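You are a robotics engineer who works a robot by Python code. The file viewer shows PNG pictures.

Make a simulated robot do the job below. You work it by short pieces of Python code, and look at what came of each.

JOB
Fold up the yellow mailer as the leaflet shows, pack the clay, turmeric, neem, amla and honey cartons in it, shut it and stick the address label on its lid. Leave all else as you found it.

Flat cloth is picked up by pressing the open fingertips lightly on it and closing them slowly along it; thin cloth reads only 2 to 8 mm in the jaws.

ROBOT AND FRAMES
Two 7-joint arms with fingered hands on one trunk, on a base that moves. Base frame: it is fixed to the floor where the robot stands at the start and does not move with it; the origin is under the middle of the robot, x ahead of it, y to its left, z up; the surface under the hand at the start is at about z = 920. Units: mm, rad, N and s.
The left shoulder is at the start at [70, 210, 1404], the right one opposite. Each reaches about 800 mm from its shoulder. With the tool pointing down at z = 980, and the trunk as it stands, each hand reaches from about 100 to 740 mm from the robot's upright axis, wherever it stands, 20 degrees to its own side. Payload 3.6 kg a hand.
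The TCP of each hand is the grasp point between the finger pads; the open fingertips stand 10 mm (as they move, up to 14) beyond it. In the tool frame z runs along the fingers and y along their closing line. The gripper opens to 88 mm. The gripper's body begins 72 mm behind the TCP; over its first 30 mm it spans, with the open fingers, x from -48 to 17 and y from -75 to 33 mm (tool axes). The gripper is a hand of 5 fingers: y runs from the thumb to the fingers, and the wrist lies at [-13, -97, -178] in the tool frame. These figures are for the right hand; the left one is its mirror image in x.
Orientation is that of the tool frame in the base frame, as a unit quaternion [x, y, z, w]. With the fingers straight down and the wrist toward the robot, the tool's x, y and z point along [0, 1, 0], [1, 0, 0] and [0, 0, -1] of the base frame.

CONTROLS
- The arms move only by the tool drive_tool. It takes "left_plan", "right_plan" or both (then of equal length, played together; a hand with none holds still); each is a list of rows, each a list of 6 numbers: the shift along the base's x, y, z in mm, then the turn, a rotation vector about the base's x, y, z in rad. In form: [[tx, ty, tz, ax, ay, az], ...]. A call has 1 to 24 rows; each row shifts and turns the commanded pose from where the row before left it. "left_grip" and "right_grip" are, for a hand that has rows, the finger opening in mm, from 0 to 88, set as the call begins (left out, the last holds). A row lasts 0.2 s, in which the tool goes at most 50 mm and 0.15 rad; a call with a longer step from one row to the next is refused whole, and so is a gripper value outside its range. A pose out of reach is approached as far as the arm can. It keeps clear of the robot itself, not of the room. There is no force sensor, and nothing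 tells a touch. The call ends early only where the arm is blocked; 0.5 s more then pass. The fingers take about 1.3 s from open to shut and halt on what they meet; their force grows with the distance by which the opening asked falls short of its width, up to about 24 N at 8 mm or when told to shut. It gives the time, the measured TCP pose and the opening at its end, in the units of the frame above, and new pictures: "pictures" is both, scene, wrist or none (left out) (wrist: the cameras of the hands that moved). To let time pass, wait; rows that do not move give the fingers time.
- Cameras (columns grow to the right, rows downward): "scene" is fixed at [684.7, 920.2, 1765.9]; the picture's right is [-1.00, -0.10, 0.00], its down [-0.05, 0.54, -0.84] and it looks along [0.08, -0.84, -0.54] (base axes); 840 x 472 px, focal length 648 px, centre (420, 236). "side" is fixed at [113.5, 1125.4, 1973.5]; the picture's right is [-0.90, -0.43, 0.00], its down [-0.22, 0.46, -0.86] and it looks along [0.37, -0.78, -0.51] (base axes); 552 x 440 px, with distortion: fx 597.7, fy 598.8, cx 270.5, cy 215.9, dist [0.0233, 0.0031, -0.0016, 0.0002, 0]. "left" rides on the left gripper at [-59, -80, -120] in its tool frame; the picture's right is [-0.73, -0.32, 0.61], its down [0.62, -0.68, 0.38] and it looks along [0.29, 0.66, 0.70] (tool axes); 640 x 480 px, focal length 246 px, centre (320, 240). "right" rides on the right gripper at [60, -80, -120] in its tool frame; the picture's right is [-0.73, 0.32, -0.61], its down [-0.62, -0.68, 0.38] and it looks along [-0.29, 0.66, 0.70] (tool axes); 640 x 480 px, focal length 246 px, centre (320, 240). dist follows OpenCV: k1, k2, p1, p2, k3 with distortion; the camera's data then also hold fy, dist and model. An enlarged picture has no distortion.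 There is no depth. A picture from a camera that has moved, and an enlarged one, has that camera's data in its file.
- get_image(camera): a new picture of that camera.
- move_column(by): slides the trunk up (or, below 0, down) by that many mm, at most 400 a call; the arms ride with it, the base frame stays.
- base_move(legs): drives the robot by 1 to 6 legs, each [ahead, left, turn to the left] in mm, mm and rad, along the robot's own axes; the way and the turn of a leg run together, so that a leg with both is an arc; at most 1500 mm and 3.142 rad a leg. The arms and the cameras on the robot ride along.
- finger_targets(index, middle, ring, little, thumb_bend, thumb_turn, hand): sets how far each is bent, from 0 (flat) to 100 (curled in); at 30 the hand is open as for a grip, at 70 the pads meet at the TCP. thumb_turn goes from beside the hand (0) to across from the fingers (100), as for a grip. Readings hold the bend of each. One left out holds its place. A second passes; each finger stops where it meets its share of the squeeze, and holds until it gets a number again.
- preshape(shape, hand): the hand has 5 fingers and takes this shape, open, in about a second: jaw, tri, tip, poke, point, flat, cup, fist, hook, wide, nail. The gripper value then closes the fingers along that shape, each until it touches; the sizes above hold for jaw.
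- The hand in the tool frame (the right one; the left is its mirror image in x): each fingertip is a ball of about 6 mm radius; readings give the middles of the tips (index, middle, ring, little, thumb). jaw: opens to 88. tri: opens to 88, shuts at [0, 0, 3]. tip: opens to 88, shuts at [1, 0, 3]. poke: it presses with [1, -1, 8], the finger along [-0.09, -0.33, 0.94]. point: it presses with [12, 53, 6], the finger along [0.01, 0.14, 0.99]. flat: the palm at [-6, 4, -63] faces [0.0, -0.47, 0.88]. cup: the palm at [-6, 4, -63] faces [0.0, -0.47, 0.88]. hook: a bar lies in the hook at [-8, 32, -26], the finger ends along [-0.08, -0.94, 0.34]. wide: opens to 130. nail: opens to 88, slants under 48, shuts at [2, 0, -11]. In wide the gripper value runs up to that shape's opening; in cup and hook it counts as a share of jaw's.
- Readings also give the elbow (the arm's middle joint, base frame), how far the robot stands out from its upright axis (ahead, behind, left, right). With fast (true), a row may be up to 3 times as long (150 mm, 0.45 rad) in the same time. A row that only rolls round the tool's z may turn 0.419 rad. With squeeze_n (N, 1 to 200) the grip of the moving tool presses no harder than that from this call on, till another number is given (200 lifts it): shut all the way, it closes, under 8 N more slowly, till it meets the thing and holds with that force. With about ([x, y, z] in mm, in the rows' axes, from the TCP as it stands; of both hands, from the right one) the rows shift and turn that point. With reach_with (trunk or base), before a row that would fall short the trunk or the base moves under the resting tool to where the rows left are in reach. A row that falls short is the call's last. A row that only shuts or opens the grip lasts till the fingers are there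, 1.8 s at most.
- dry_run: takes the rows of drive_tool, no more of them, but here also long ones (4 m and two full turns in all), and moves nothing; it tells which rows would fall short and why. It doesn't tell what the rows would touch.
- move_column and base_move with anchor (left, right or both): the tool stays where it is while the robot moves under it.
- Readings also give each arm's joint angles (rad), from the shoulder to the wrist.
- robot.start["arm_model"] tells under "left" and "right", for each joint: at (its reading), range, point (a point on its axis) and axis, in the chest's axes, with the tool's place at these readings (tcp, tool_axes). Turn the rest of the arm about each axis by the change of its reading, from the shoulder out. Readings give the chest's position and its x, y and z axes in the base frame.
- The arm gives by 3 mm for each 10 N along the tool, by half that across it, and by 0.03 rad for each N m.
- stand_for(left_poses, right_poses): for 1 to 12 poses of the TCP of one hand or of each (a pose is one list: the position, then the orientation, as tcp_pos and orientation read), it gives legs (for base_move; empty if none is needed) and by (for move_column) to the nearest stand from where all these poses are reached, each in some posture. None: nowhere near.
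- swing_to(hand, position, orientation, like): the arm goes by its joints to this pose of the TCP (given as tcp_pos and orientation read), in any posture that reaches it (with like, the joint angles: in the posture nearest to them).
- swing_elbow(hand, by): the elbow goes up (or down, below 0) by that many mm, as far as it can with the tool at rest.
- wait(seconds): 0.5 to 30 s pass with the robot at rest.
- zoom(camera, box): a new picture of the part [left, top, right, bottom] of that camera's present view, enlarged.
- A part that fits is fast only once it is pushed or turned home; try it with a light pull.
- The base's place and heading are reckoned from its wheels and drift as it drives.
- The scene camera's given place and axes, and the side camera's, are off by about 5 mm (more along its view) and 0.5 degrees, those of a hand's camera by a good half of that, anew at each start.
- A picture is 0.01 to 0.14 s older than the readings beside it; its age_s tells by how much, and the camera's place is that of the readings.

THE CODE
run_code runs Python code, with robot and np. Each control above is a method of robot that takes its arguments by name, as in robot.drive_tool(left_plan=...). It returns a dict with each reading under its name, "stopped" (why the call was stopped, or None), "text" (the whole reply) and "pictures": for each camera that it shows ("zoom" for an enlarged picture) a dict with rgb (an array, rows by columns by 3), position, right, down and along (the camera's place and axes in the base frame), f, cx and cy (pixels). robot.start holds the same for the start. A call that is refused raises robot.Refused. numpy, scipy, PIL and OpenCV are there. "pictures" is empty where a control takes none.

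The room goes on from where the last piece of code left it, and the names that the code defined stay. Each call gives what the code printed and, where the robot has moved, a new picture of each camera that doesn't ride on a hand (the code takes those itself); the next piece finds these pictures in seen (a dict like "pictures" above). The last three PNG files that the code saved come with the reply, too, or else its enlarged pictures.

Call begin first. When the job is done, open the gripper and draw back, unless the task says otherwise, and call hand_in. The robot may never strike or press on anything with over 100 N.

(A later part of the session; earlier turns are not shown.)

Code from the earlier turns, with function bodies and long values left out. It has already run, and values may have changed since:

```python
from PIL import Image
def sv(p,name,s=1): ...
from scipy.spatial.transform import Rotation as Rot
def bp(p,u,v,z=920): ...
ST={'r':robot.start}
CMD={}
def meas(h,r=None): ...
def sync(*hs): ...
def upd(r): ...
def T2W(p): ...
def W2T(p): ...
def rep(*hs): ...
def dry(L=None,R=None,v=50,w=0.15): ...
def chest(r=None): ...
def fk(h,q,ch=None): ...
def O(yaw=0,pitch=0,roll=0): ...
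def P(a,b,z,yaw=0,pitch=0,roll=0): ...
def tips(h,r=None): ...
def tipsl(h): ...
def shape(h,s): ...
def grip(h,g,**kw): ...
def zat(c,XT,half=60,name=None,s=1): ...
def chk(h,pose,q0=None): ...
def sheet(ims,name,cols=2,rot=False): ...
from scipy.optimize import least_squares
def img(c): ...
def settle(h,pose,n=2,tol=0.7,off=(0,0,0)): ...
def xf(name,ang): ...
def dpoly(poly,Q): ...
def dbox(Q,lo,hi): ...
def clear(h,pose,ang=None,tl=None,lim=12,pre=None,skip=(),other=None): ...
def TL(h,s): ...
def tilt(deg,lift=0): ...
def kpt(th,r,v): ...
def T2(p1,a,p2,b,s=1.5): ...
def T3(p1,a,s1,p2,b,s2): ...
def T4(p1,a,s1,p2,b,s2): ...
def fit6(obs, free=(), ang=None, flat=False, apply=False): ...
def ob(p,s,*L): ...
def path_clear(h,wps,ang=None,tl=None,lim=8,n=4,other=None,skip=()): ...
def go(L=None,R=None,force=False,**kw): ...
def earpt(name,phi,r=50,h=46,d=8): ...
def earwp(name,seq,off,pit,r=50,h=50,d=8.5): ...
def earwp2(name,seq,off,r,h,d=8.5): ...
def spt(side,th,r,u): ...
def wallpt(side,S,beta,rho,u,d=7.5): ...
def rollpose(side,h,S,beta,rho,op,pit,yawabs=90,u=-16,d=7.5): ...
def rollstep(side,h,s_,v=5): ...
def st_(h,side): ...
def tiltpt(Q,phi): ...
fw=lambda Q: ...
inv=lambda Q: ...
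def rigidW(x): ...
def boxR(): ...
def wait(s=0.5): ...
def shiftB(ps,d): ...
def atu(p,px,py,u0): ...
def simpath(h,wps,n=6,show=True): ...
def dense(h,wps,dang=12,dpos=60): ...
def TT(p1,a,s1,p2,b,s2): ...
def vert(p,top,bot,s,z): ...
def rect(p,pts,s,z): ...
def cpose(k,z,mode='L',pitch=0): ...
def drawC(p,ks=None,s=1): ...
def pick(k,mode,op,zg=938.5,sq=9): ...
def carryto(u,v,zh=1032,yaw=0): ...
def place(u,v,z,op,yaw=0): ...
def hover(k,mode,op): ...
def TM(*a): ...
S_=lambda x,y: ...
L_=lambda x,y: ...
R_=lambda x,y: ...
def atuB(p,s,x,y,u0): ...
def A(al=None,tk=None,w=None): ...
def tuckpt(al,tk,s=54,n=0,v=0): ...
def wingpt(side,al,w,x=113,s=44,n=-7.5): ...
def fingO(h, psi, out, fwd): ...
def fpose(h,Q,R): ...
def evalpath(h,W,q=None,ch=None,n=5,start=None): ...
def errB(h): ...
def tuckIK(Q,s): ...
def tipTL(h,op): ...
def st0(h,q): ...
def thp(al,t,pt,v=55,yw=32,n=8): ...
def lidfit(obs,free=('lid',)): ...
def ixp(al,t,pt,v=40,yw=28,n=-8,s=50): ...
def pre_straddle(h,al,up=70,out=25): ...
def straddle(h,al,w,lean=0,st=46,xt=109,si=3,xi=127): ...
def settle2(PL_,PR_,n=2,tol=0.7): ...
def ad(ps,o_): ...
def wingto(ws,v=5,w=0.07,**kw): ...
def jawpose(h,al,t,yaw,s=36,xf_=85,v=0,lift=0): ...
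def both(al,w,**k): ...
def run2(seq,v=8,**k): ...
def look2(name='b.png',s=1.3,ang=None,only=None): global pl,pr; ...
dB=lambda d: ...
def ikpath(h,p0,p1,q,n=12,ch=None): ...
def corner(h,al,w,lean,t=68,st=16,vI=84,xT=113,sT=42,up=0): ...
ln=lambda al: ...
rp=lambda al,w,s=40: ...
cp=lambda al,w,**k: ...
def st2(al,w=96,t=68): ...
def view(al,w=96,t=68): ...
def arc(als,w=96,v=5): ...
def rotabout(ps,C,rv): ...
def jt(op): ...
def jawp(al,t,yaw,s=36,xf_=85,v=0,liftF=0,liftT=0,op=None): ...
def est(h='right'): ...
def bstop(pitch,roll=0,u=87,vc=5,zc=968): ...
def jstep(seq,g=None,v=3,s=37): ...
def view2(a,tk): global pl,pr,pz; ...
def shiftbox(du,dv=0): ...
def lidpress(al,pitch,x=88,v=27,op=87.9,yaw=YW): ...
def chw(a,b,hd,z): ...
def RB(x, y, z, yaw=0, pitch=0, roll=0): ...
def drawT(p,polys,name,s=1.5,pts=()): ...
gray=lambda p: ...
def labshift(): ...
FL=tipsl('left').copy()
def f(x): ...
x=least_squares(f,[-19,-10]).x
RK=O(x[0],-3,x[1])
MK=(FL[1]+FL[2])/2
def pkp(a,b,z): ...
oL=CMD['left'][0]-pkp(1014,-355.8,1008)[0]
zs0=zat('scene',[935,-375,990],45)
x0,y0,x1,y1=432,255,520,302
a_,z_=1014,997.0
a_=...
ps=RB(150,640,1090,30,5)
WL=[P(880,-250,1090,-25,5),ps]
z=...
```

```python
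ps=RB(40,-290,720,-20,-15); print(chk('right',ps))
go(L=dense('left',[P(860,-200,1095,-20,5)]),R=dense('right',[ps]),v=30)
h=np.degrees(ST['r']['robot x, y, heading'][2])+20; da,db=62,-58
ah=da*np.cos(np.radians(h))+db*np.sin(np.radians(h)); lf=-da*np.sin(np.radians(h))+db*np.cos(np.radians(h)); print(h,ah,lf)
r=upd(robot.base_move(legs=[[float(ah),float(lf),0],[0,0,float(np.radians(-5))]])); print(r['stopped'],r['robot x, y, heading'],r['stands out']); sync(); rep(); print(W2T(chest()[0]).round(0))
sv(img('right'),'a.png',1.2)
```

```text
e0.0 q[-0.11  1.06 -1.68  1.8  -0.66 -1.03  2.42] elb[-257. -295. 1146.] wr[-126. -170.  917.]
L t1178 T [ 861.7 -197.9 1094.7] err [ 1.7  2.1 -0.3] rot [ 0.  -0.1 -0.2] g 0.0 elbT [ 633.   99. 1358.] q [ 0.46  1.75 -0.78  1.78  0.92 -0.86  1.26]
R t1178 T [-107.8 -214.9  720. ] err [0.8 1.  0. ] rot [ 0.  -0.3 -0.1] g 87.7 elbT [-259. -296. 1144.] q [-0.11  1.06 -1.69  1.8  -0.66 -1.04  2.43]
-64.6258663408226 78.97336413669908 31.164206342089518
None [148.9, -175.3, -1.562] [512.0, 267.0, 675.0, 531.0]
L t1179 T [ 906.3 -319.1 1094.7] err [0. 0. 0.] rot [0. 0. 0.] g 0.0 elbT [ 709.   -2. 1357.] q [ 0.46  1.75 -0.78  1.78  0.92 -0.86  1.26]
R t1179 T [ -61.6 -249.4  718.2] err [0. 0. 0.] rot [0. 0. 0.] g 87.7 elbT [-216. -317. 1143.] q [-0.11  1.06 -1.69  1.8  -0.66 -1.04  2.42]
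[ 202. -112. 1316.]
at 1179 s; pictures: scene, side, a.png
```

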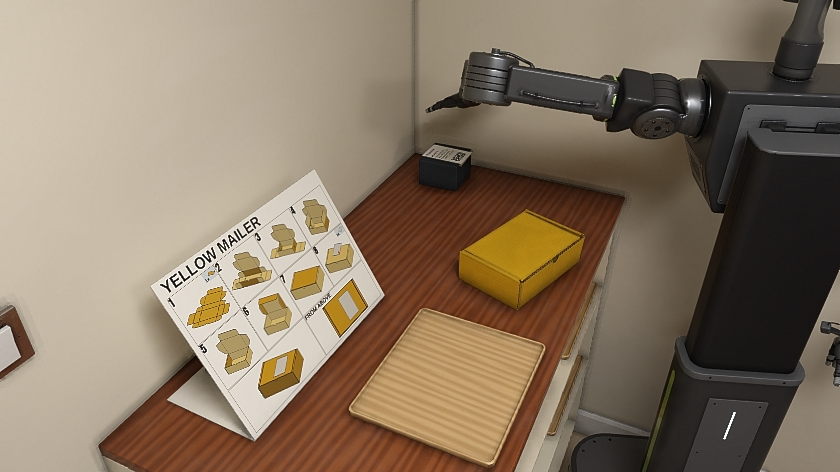

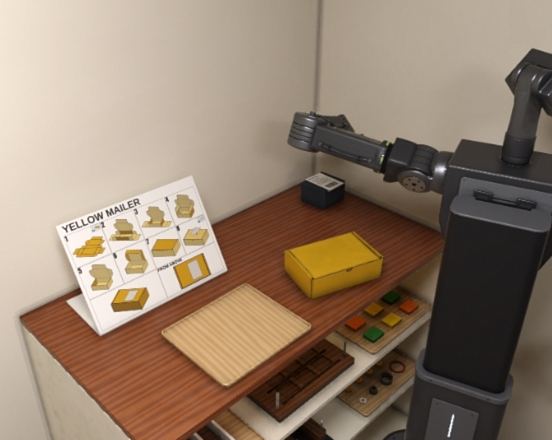

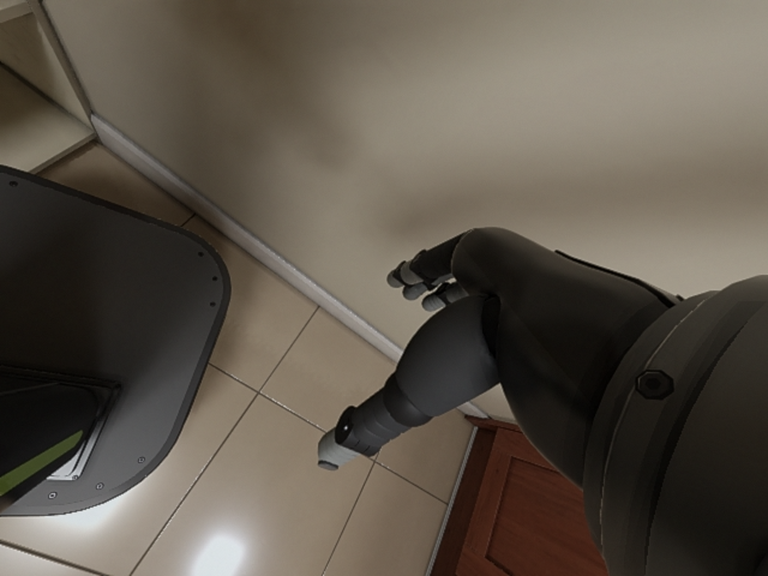

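```python
shape('left','poke')
ps=P(960,-250,1045,-45,5); print(chk('left',ps)); go(L=dense('left',[ps]),v=30)
lc1=zat('left',[955,-355,994],110); sv(lc1,'a.png',1.6)
ps=P(1005,-345,1040,-70,0); print(chk('left',ps)); go(L=dense('left',[ps]),v=25)
lc2=zat('left',[965,-350,994],150); sv(lc2,'b.png',1.6)
```

```text
e0.1 q[ 0.2   1.85 -0.92  1.49  1.81 -0.2   0.2 ] elb[ 709.   -2. 1380.] wr[ 890. -162. 1214.]
L t1182 T [ 961.  -250.6 1043.1] err [ 1.  -0.6 -1.9] rot [ 0.  -0.1 -0.3] g 0.0 elbT [ 706.    4. 1368.] q [ 0.37  1.82 -1.03  1.48  1.76 -0.24  0.19]
e0.1 q[ 0.93  1.19 -0.81  0.62  1.77 -0.99 -0.81] elb[ 725. -117. 1253.] wr[ 984. -250. 1218.]
L t1184 T [1006.2 -346.2 1038.5] err [ 1.2 -1.2 -1.5] rot [0.1 0.1 0.2] g 0.0 elbT [ 726. -124. 1251.] q [ 0.93  1.18 -0.79  0.6   1.75 -1.   -0.82]
at 1184 s; pictures: scene, side, a.png, b.png
```

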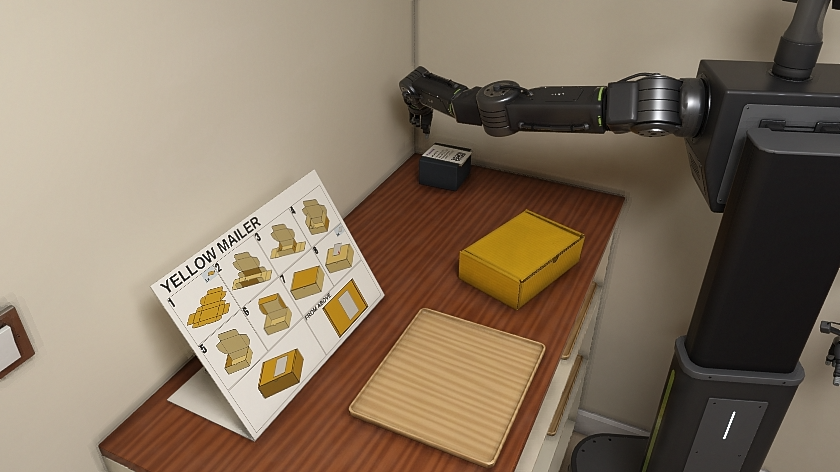

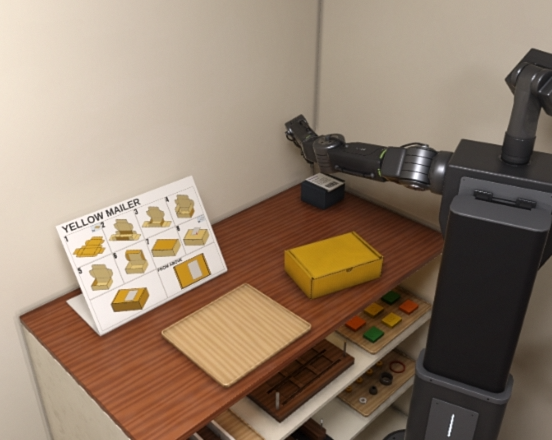

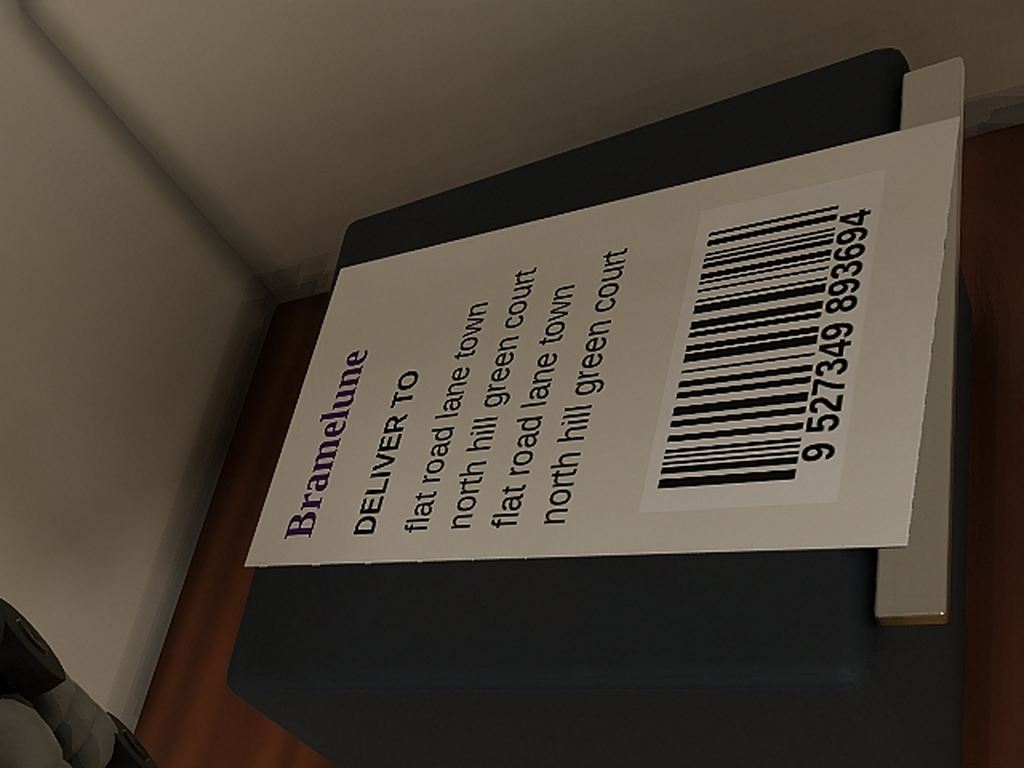

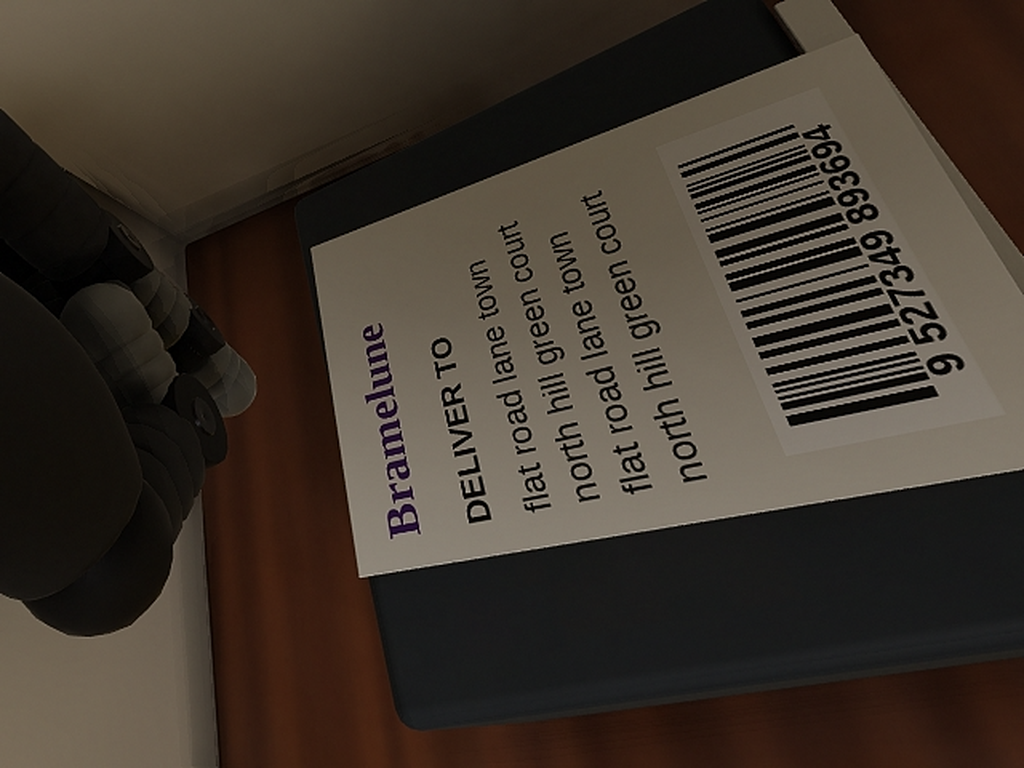

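```python
for nm,a,b in [('far right',(339,268),(311,248)),('near right',(959,117),(857,34)),('far left',(245,566),(360,577)),('pr edge at label',(257,567),(371,576))]:
    print(nm,TT(lc1,a,1.6,lc2,b,1.6))
zz=993.5
print(rect(lc1,[(245,566),(339,268),(959,117),(908,546)],1.6,zz),[W2T(bp(lc1,x/1.6,y/1.6,zz)).round(1)[:2].tolist() for x,y in [(245,566),(339,268),(959,117),(908,546),(945,613),(962,58)]])
print([W2T(bp(lc2,x/1.6,y/1.6,zz)).round(1)[:2].tolist() for x,y in [(360,577),(311,248),(857,34)]],[W2T(bp(lc2,x/1.6,y/1.6,zz-2)).round(1)[:2].tolist() for x,y in [(371,578),(398,715),(296,210)]])
wait(0.5); PK=tipsl('left').copy(); print(PK.round(1), ST['r']['left_bend'])
```

```text
far right (array([1004. , -394.1,  996.7]), [0.9, 0.9])
near right (array([ 890.4, -395.2,  995.5]), [0.7, 0.7])
far left (array([1004.7, -319. ,  994.4]), [0.9, 0.9])
pr edge at label (array([1002.6, -319.2,  993.4]), [0.7, 0.7])
{'c': array([ 948.9, -357.9]), 'L': np.float64(115.9), 'W': np.float64(77.4), 'ang': np.float64(0.1)} [[1006.3, -319.0], [1007.5, -396.6], [891.2, -396.5], [890.7, -319.4], [885.7, -309.2], [891.9, -409.3]]
[[1004.5, -319.7], [1005.0, -396.7], [889.5, -397.1]] [[1003.0, -319.5], [1001.7, -295.4], [1008.7, -410.6]]
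[[ -2.4   1.7   3.3]
 [  7.   -3.3 -40. ]
 [ 21.6  -5.9 -46.1]
 [ 31.5  -7.5 -51.3]
 [ -5.3  -2.8 -34.9]] [71.0, 93.0, 95.0, 96.0, 100.0, 100.0]
at 1184 s; pictures: scene, side
```

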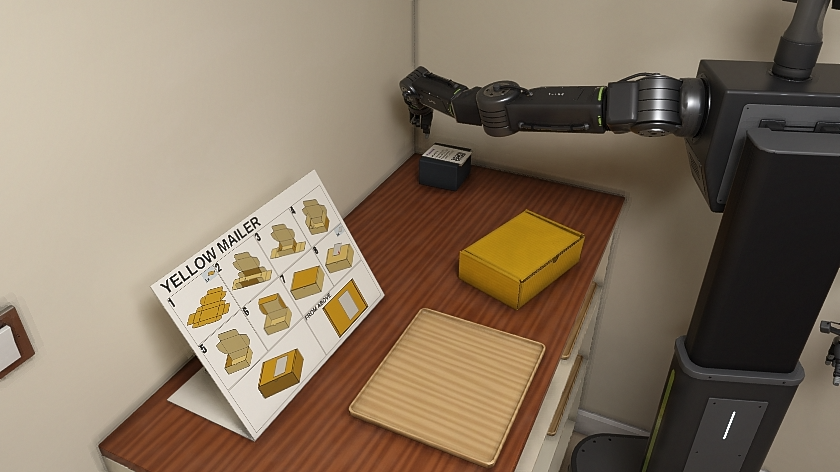

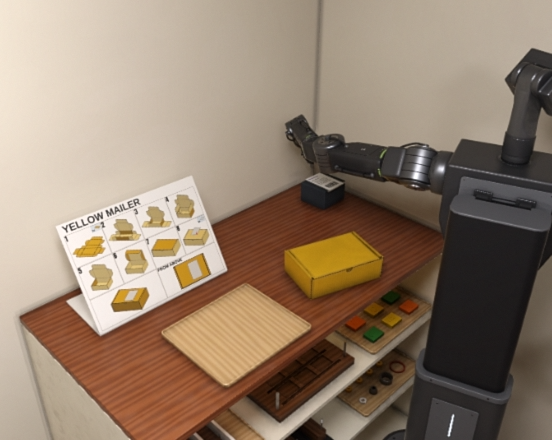

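```python
ps=P(975,-355,1035,0,0); print(chk('left',ps)); go(L=dense('left',[P(985,-345,1045,-35,0),ps]),v=25)
shape('left','nail'); grip('left',40); wait(0.5); NL=tipsl('left').copy(); print(NL.round(1),ST['r']['left_bend'])
z=zat('scene',[975,-365,1045],24); sv(z,'a.png',1.4)
z=zat('left',[975,-355,1045],70); sv(z,'b.png',1.6)
```

```text
e0.0 q[ 0.86  1.27 -0.95  1.23  0.79 -1.2   1.28] elb[ 727.  -95. 1255.] wr[ 878. -342. 1213.]
L t1187 T [ 976.  -357.5 1035.8] err [ 1.  -2.5  0.8] rot [-0.   0.2  0. ] g 0.0 elbT [ 724.  -96. 1254.] q [ 0.84  1.26 -0.92  1.21  0.78 -1.2   1.27]
[[ -1.8  26.3 -11.1]
 [  7.   -3.3 -40. ]
 [ 21.6  -5.9 -46.1]
 [ 30.   -7.7 -52. ]
 [ -0.1 -26.7 -12.4]] [60.0, 93.0, 95.0, 96.0, 38.0, 100.0]
at 1190 s; pictures: scene, side, a.png, b.png
```

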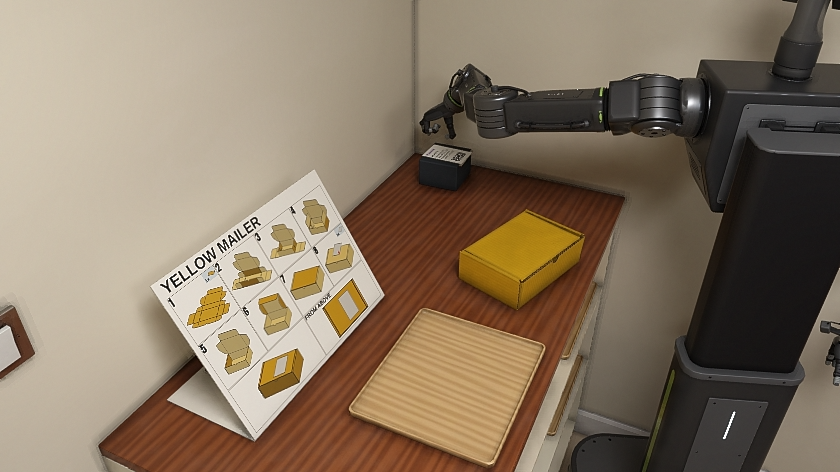

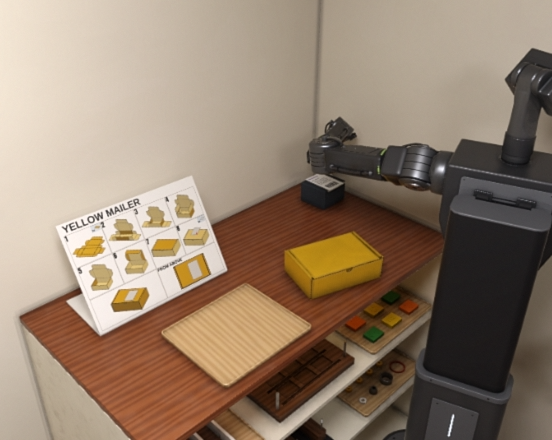

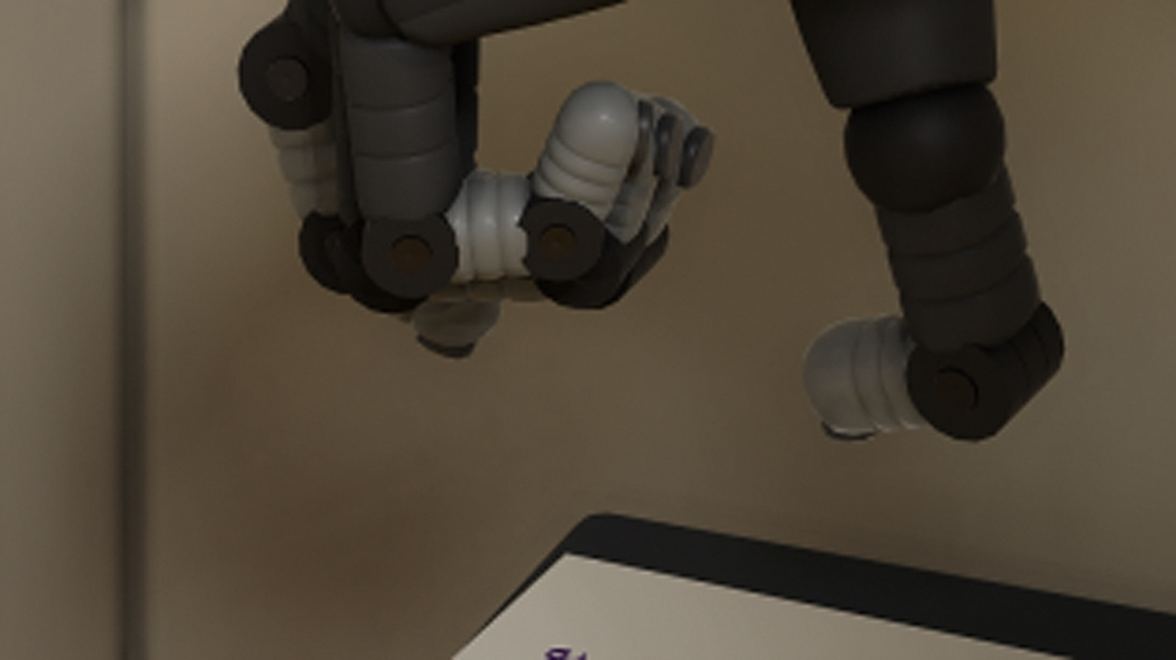

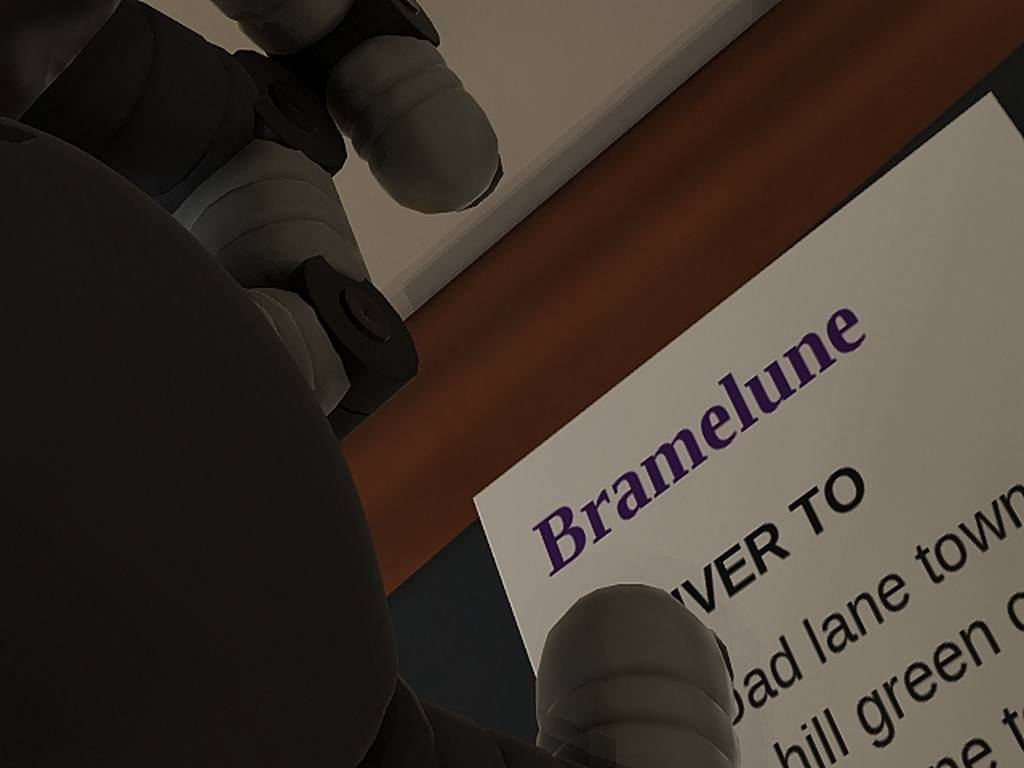

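```python
RK=O(0,-6,0); NI=np.array([-1.2,26.0,-11.0])
def pkp(a,b,z): return (T2W([a,b,z])-RK.apply(NI),RK)
print(chk('left',pkp(1018,-356,998)),W2T(pkp(1018,-356,998)[0]+RK.apply(NL)).round(0).tolist())
go(L=dense('left',[pkp(1019,-356,1020),pkp(1019,-356,1003)]),v=10,quiet=True); settle('left',pkp(1019,-356,1003),); oL=CMD['left'][0]-pkp(1019,-356,1003)[0]
zs0=zat('scene',[935,-375,990],45); tmpl=gray(zs0)[y0:y1,x0:x1]
def tipn(): return W2T(meas('left')[0]+meas('left')[1].apply(NI)).round(1)
a_,z_=1019,998.3
go(L=ad(pkp(a_,-356,z_),oL),v=3,quiet=True); print(tipn(),tips('left')[0].round(1))
for i in range(5):
    a_-=2.5
    go(L=ad(pkp(a_,-356,z_),oL),v=1.5,quiet=True); d,mx,z=labshift()
    print(round(a_,1),round(z_,1),tipn(),tipsl('left')[0],d,mx)
    if np.linalg.norm(d)>0.9: break
sv(zat('scene',[1000,-365,995],24),'a.png',1.4); sv(zat('left',tipn(),50),'b.png',1.6)
```

```text
e0.0 q[ 0.87  1.13 -0.92  0.93  0.87 -1.11  1.09] elb[ 721. -129. 1232.] wr[ 913. -342. 1177.] [[1018.0, -357.0, 998.0], [992.0, -348.0, 1030.0], [990.0, -333.0, 1036.0], [989.0, -325.0, 1042.0], [966.0, -355.0, 1005.0]]
[1018.7 -355.8  997.7] [1019.  -356.4  997.7]
1016.5 998.3 [1015.1 -356.5  998.3] [ -1.8  26.3 -11.1] [0. 0.] 1.0
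1014.0 998.3 [1013.6 -357.8  996.8] [ -1.8  26.3 -11.1] [0. 0.] 1.0
1011.5 998.3 [1012.2 -356.2  997.9] [ -1.8  26.3 -11.1] [0. 0.] 1.0
1009.0 998.3 [1009.  -357.4  996.6] [ -1.1  27.1 -11. ] [0. 0.] 1.0
1006.5 998.3 [1008.  -358.8  998.4] [-0.1 28.5 -9.9] [0. 0.] 1.0
at 1197 s; pictures: scene, side, a.png, b.png
```

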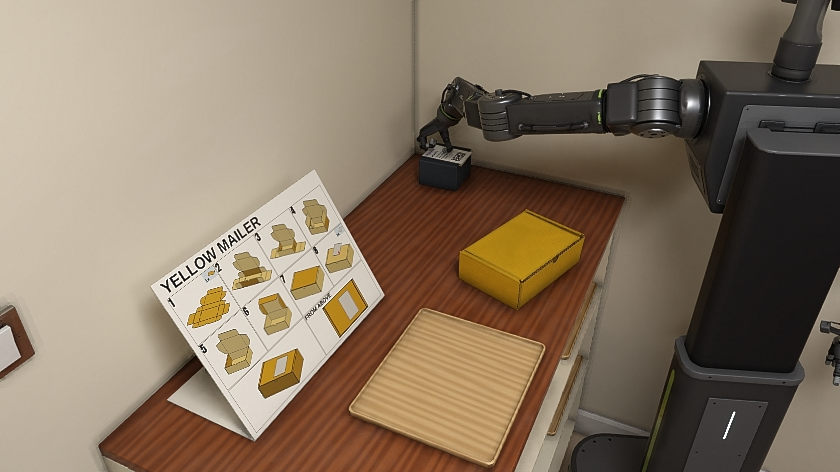

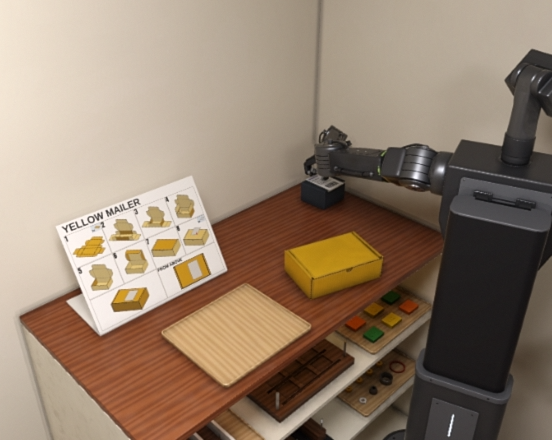

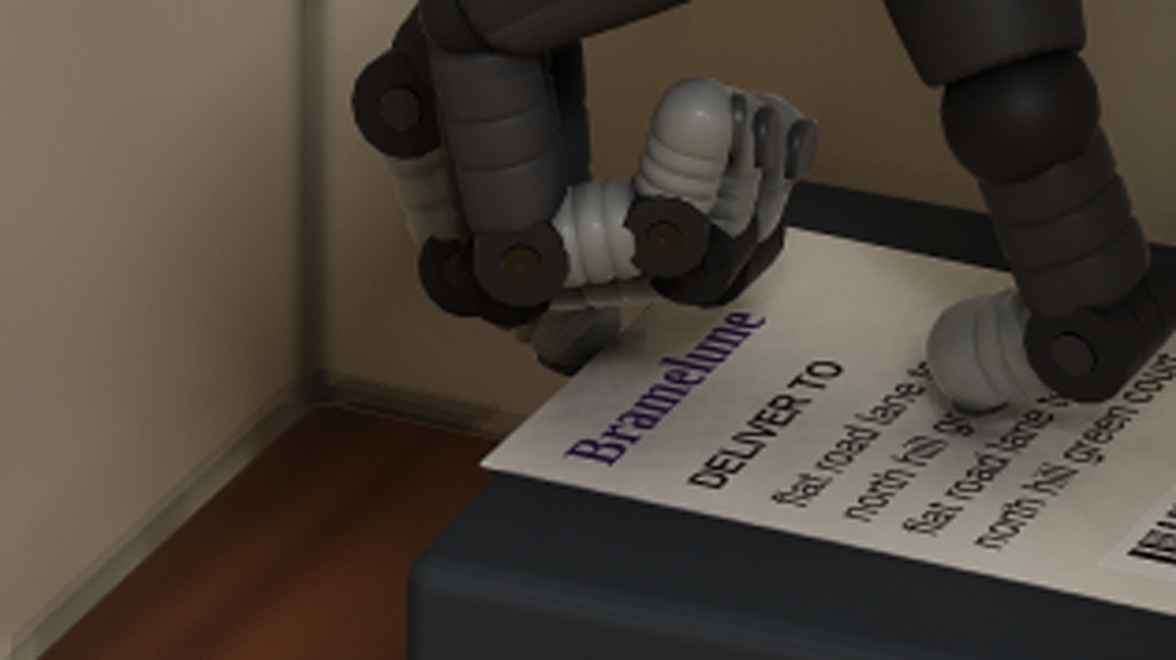

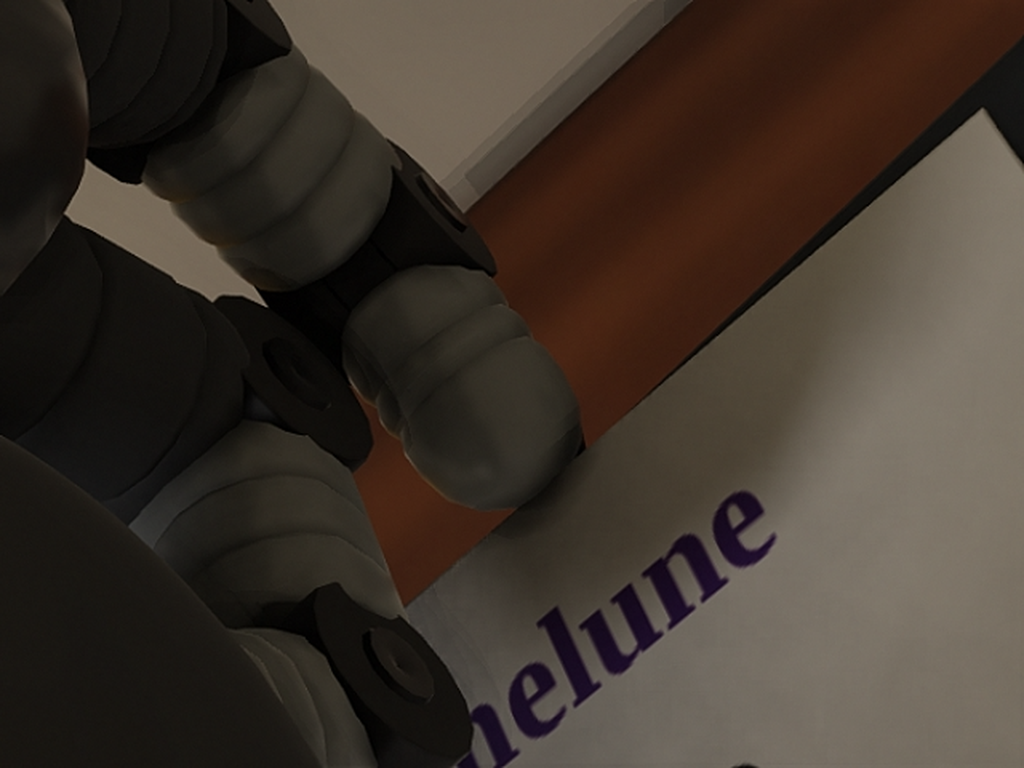

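```python
for i in range(9):
    z_+=0.5
    go(L=ad(pkp(a_,-356,z_),oL),v=1.0,quiet=True); d,mx,z=labshift()
    print(round(a_,1),round(z_,1),tipn(),tipsl('left')[0],d,mx)
    if np.linalg.norm(d)>0.7 or tipsl('left')[0][1]<26.9: break
sv(zat('scene',[1000,-365,995],24),'a.png',1.4); sv(zat('left',tipn(),50),'b.png',1.6)
```

```text
1006.5 998.8 [1008.1 -358.8  998.3] [-0.1 28.5 -9.9] [0. 0.] 1.0
1006.5 999.3 [1008.4 -358.6  998.4] [  0.5  26.8 -10.3] [0. 0.] 1.0
at 1198 s; pictures: scene, side, a.png, b.png
```

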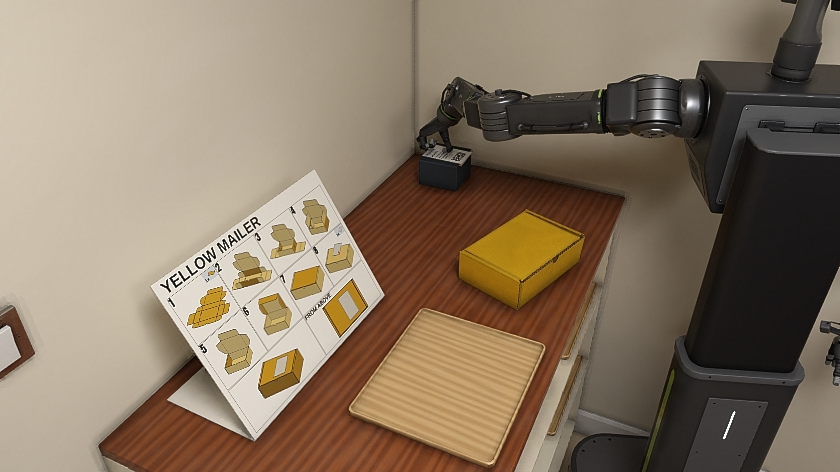

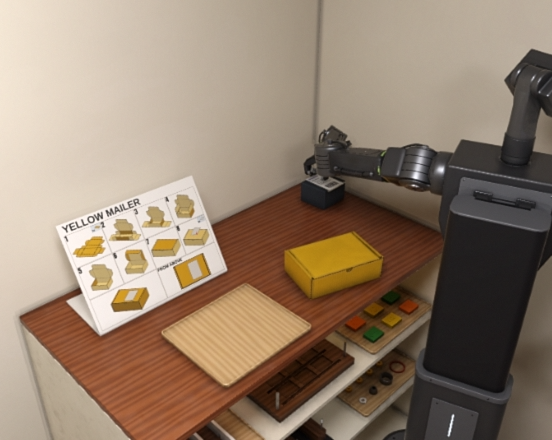

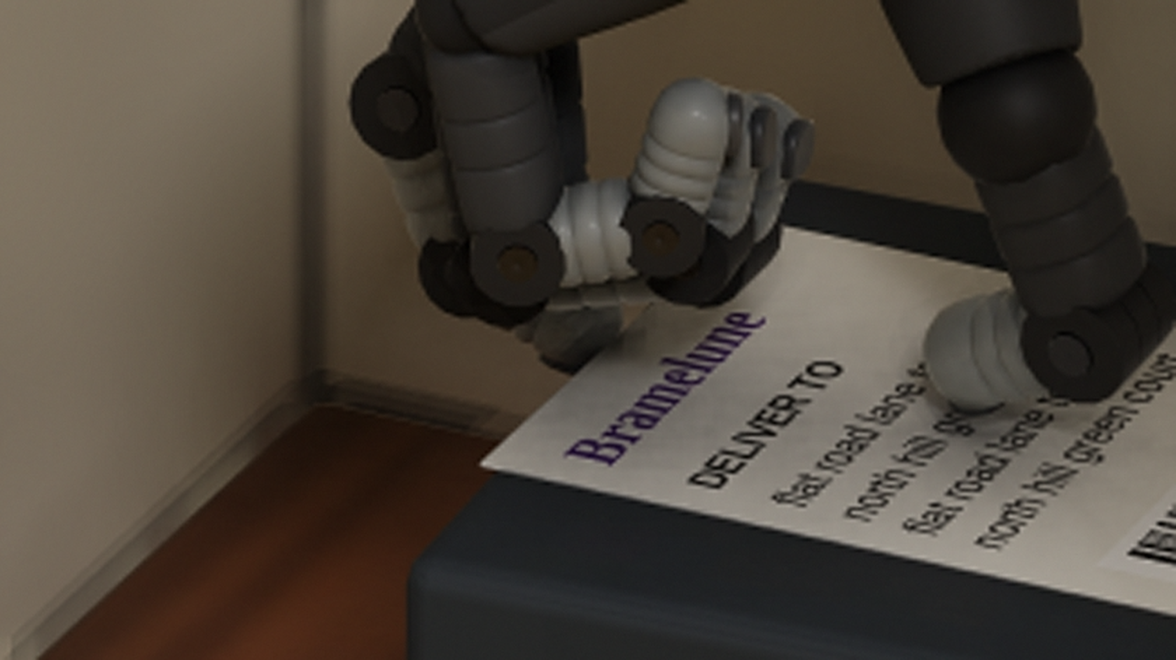

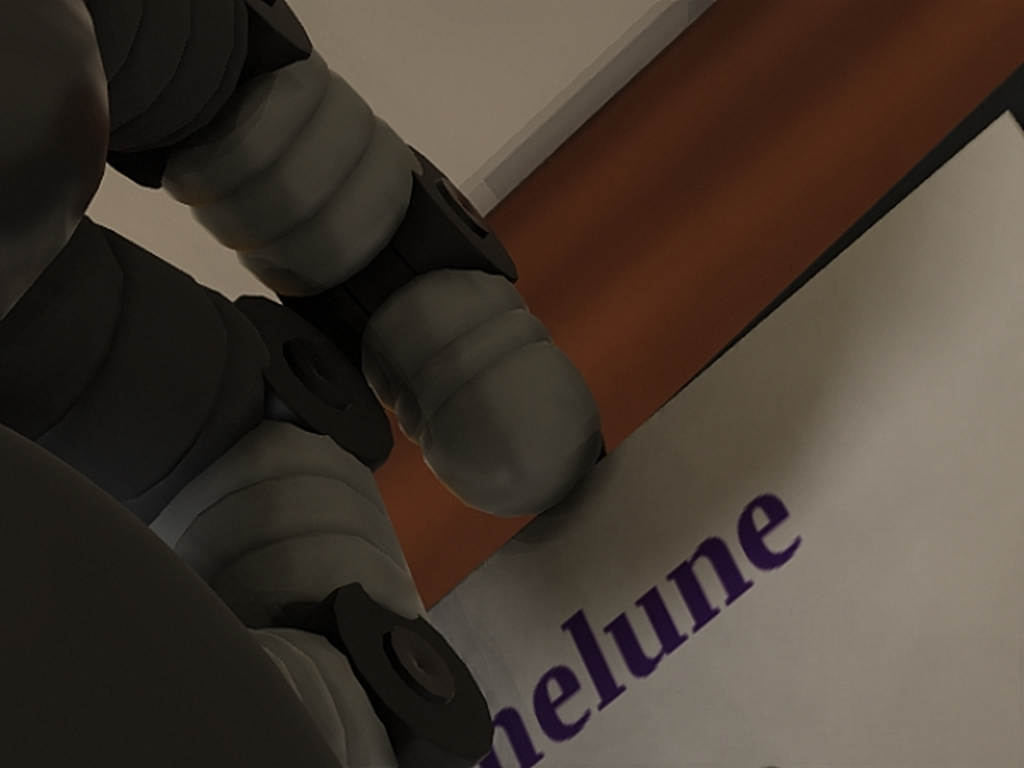

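```python
ims=[]
for i in range(8):
    z_+=0.7
    go(L=ad(pkp(a_,-356,z_),oL),v=1.0,quiet=True); d,mx,z=labshift()
    print(round(a_,1),round(z_,1),tipn(),tipsl('left')[0],d,mx)
    zz_=zat('scene',[1000,-365,995],24); ims.append(Image.fromarray(zz_['rgb'].astype(np.uint8)).crop((250,130,670,400)))
    if np.linalg.norm(d)>0.7: break
sheet(ims,'a.png',cols=4); sv(zat('left',tipn(),50),'b.png',1.6)
```

```text
1006.5 1000.0 [1008.4 -357.1  998.6] [  0.5  26.8 -10.3] [0. 0.] 1.0
1006.5 1000.7 [1007.3 -357.5  998.5] [  0.5  26.8 -10.3] [0. 0.] 1.0
1006.5 1001.4 [1007.5 -357.3  998.7] [ -1.1  27.5 -10.4] [0. 0.] 1.0
1006.5 1002.1 [1007.4 -357.3  998.9] [  0.1  27.1 -10.6] [0. 0.] 1.0
1006.5 1002.8 [1007.7 -357.4  998.7] [ -0.1  26.  -10.4] [0. 0.] 1.0
1006.5 1003.5 [1007.8 -356.6  998.9] [ 0.6 27.1 -9.8] [0. 0.] 1.0
1006.5 1004.2 [1008.3 -356.6 1002.1] [ 0.1 25.4 -9.8] [0. 0.] 1.0
1006.5 1004.9 [1008.4 -356.6 1002.1] [ 0.1 25.4 -9.8] [0. 0.] 1.0
at 1202 s; pictures: scene, side, a.png, b.png
```

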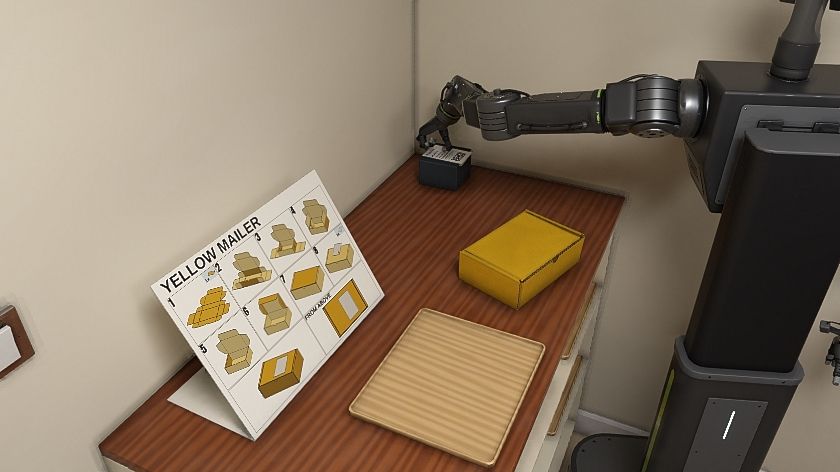

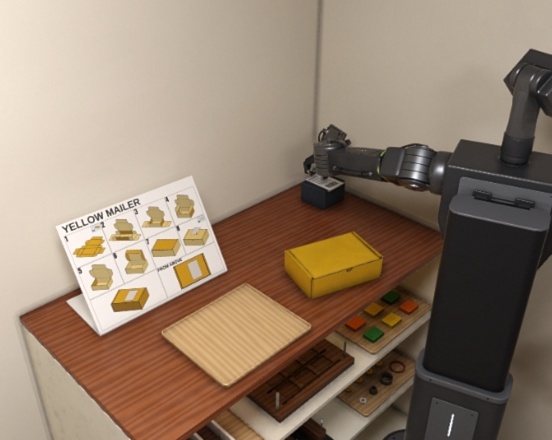

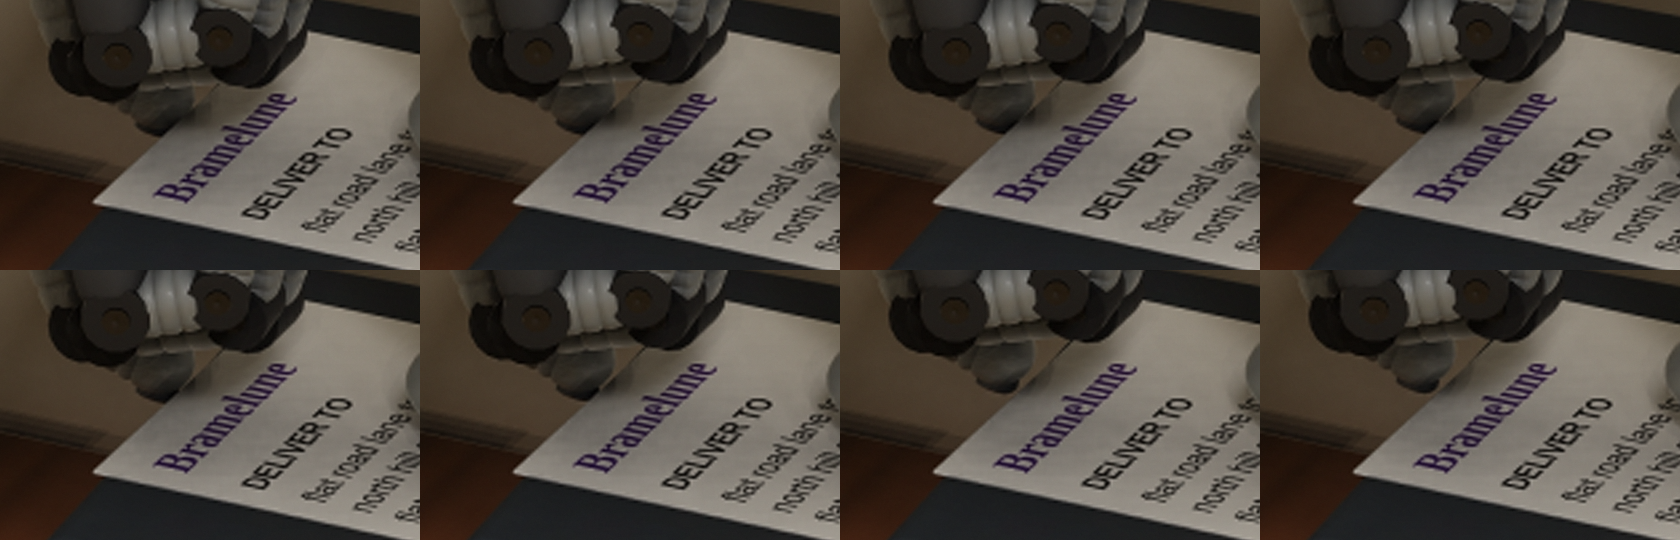

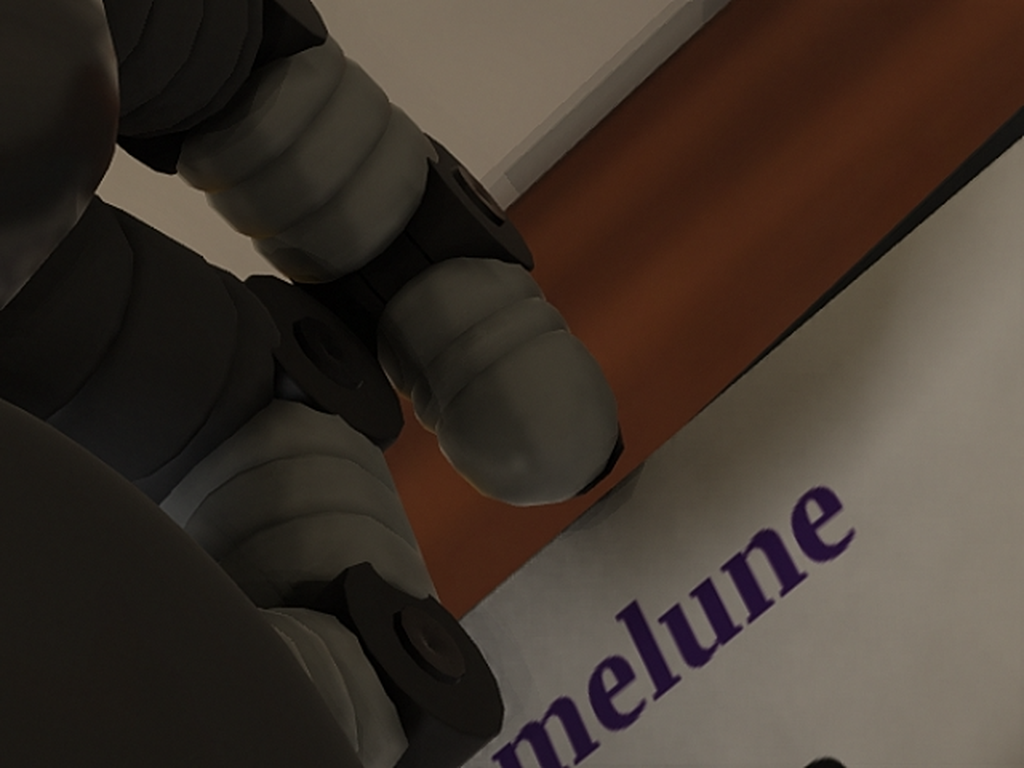

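```python
go(L=ad(pkp(1012,-356,1035),oL),v=8,quiet=True)
RK=O(-88,-6,0)
print(chk('left',pkp(948,-407,1000)),W2T(pkp(948,-407,1000)[0]+RK.apply(NL)).round(0).tolist(),clear('left',pkp(948,-407,1000),None,NL,lim=60))
go(L=dense('left',[P(960,-370,1030,-45,-3),pkp(948,-408,1025),pkp(948,-408,1008)]),v=15,quiet=True); settle('left',pkp(948,-408,1008)); oL=CMD['left'][0]-pkp(948,-408,1008)[0]
print(tipn(),tips('left')[[0,4]].round(1),labshift()[:2])
sv(zat('scene',[948,-400,995],30),'a.png',1.4); sv(zat('left',tipn(),60),'b.png',1.6)
```

```text
e0.2 q[ 0.91  1.09 -0.84  0.64  1.75 -1.08 -1.  ] elb[ 718. -143. 1232.] wr[ 958. -302. 1179.] [[947.0, -407.0, 1000.0], [955.0, -381.0, 1032.0], [970.0, -378.0, 1038.0], [978.0, -377.0, 1044.0], [947.0, -355.0, 1007.0]] printer:idxT=1 wall:idx1=48
[ 947.9 -407.7 1007.2] [[ 948.  -407.8 1007.7]
 [ 947.2 -355.5 1014.3]] (array([0., 0.]), 1.0)
at 1210 s; pictures: scene, side, a.png, b.png
```

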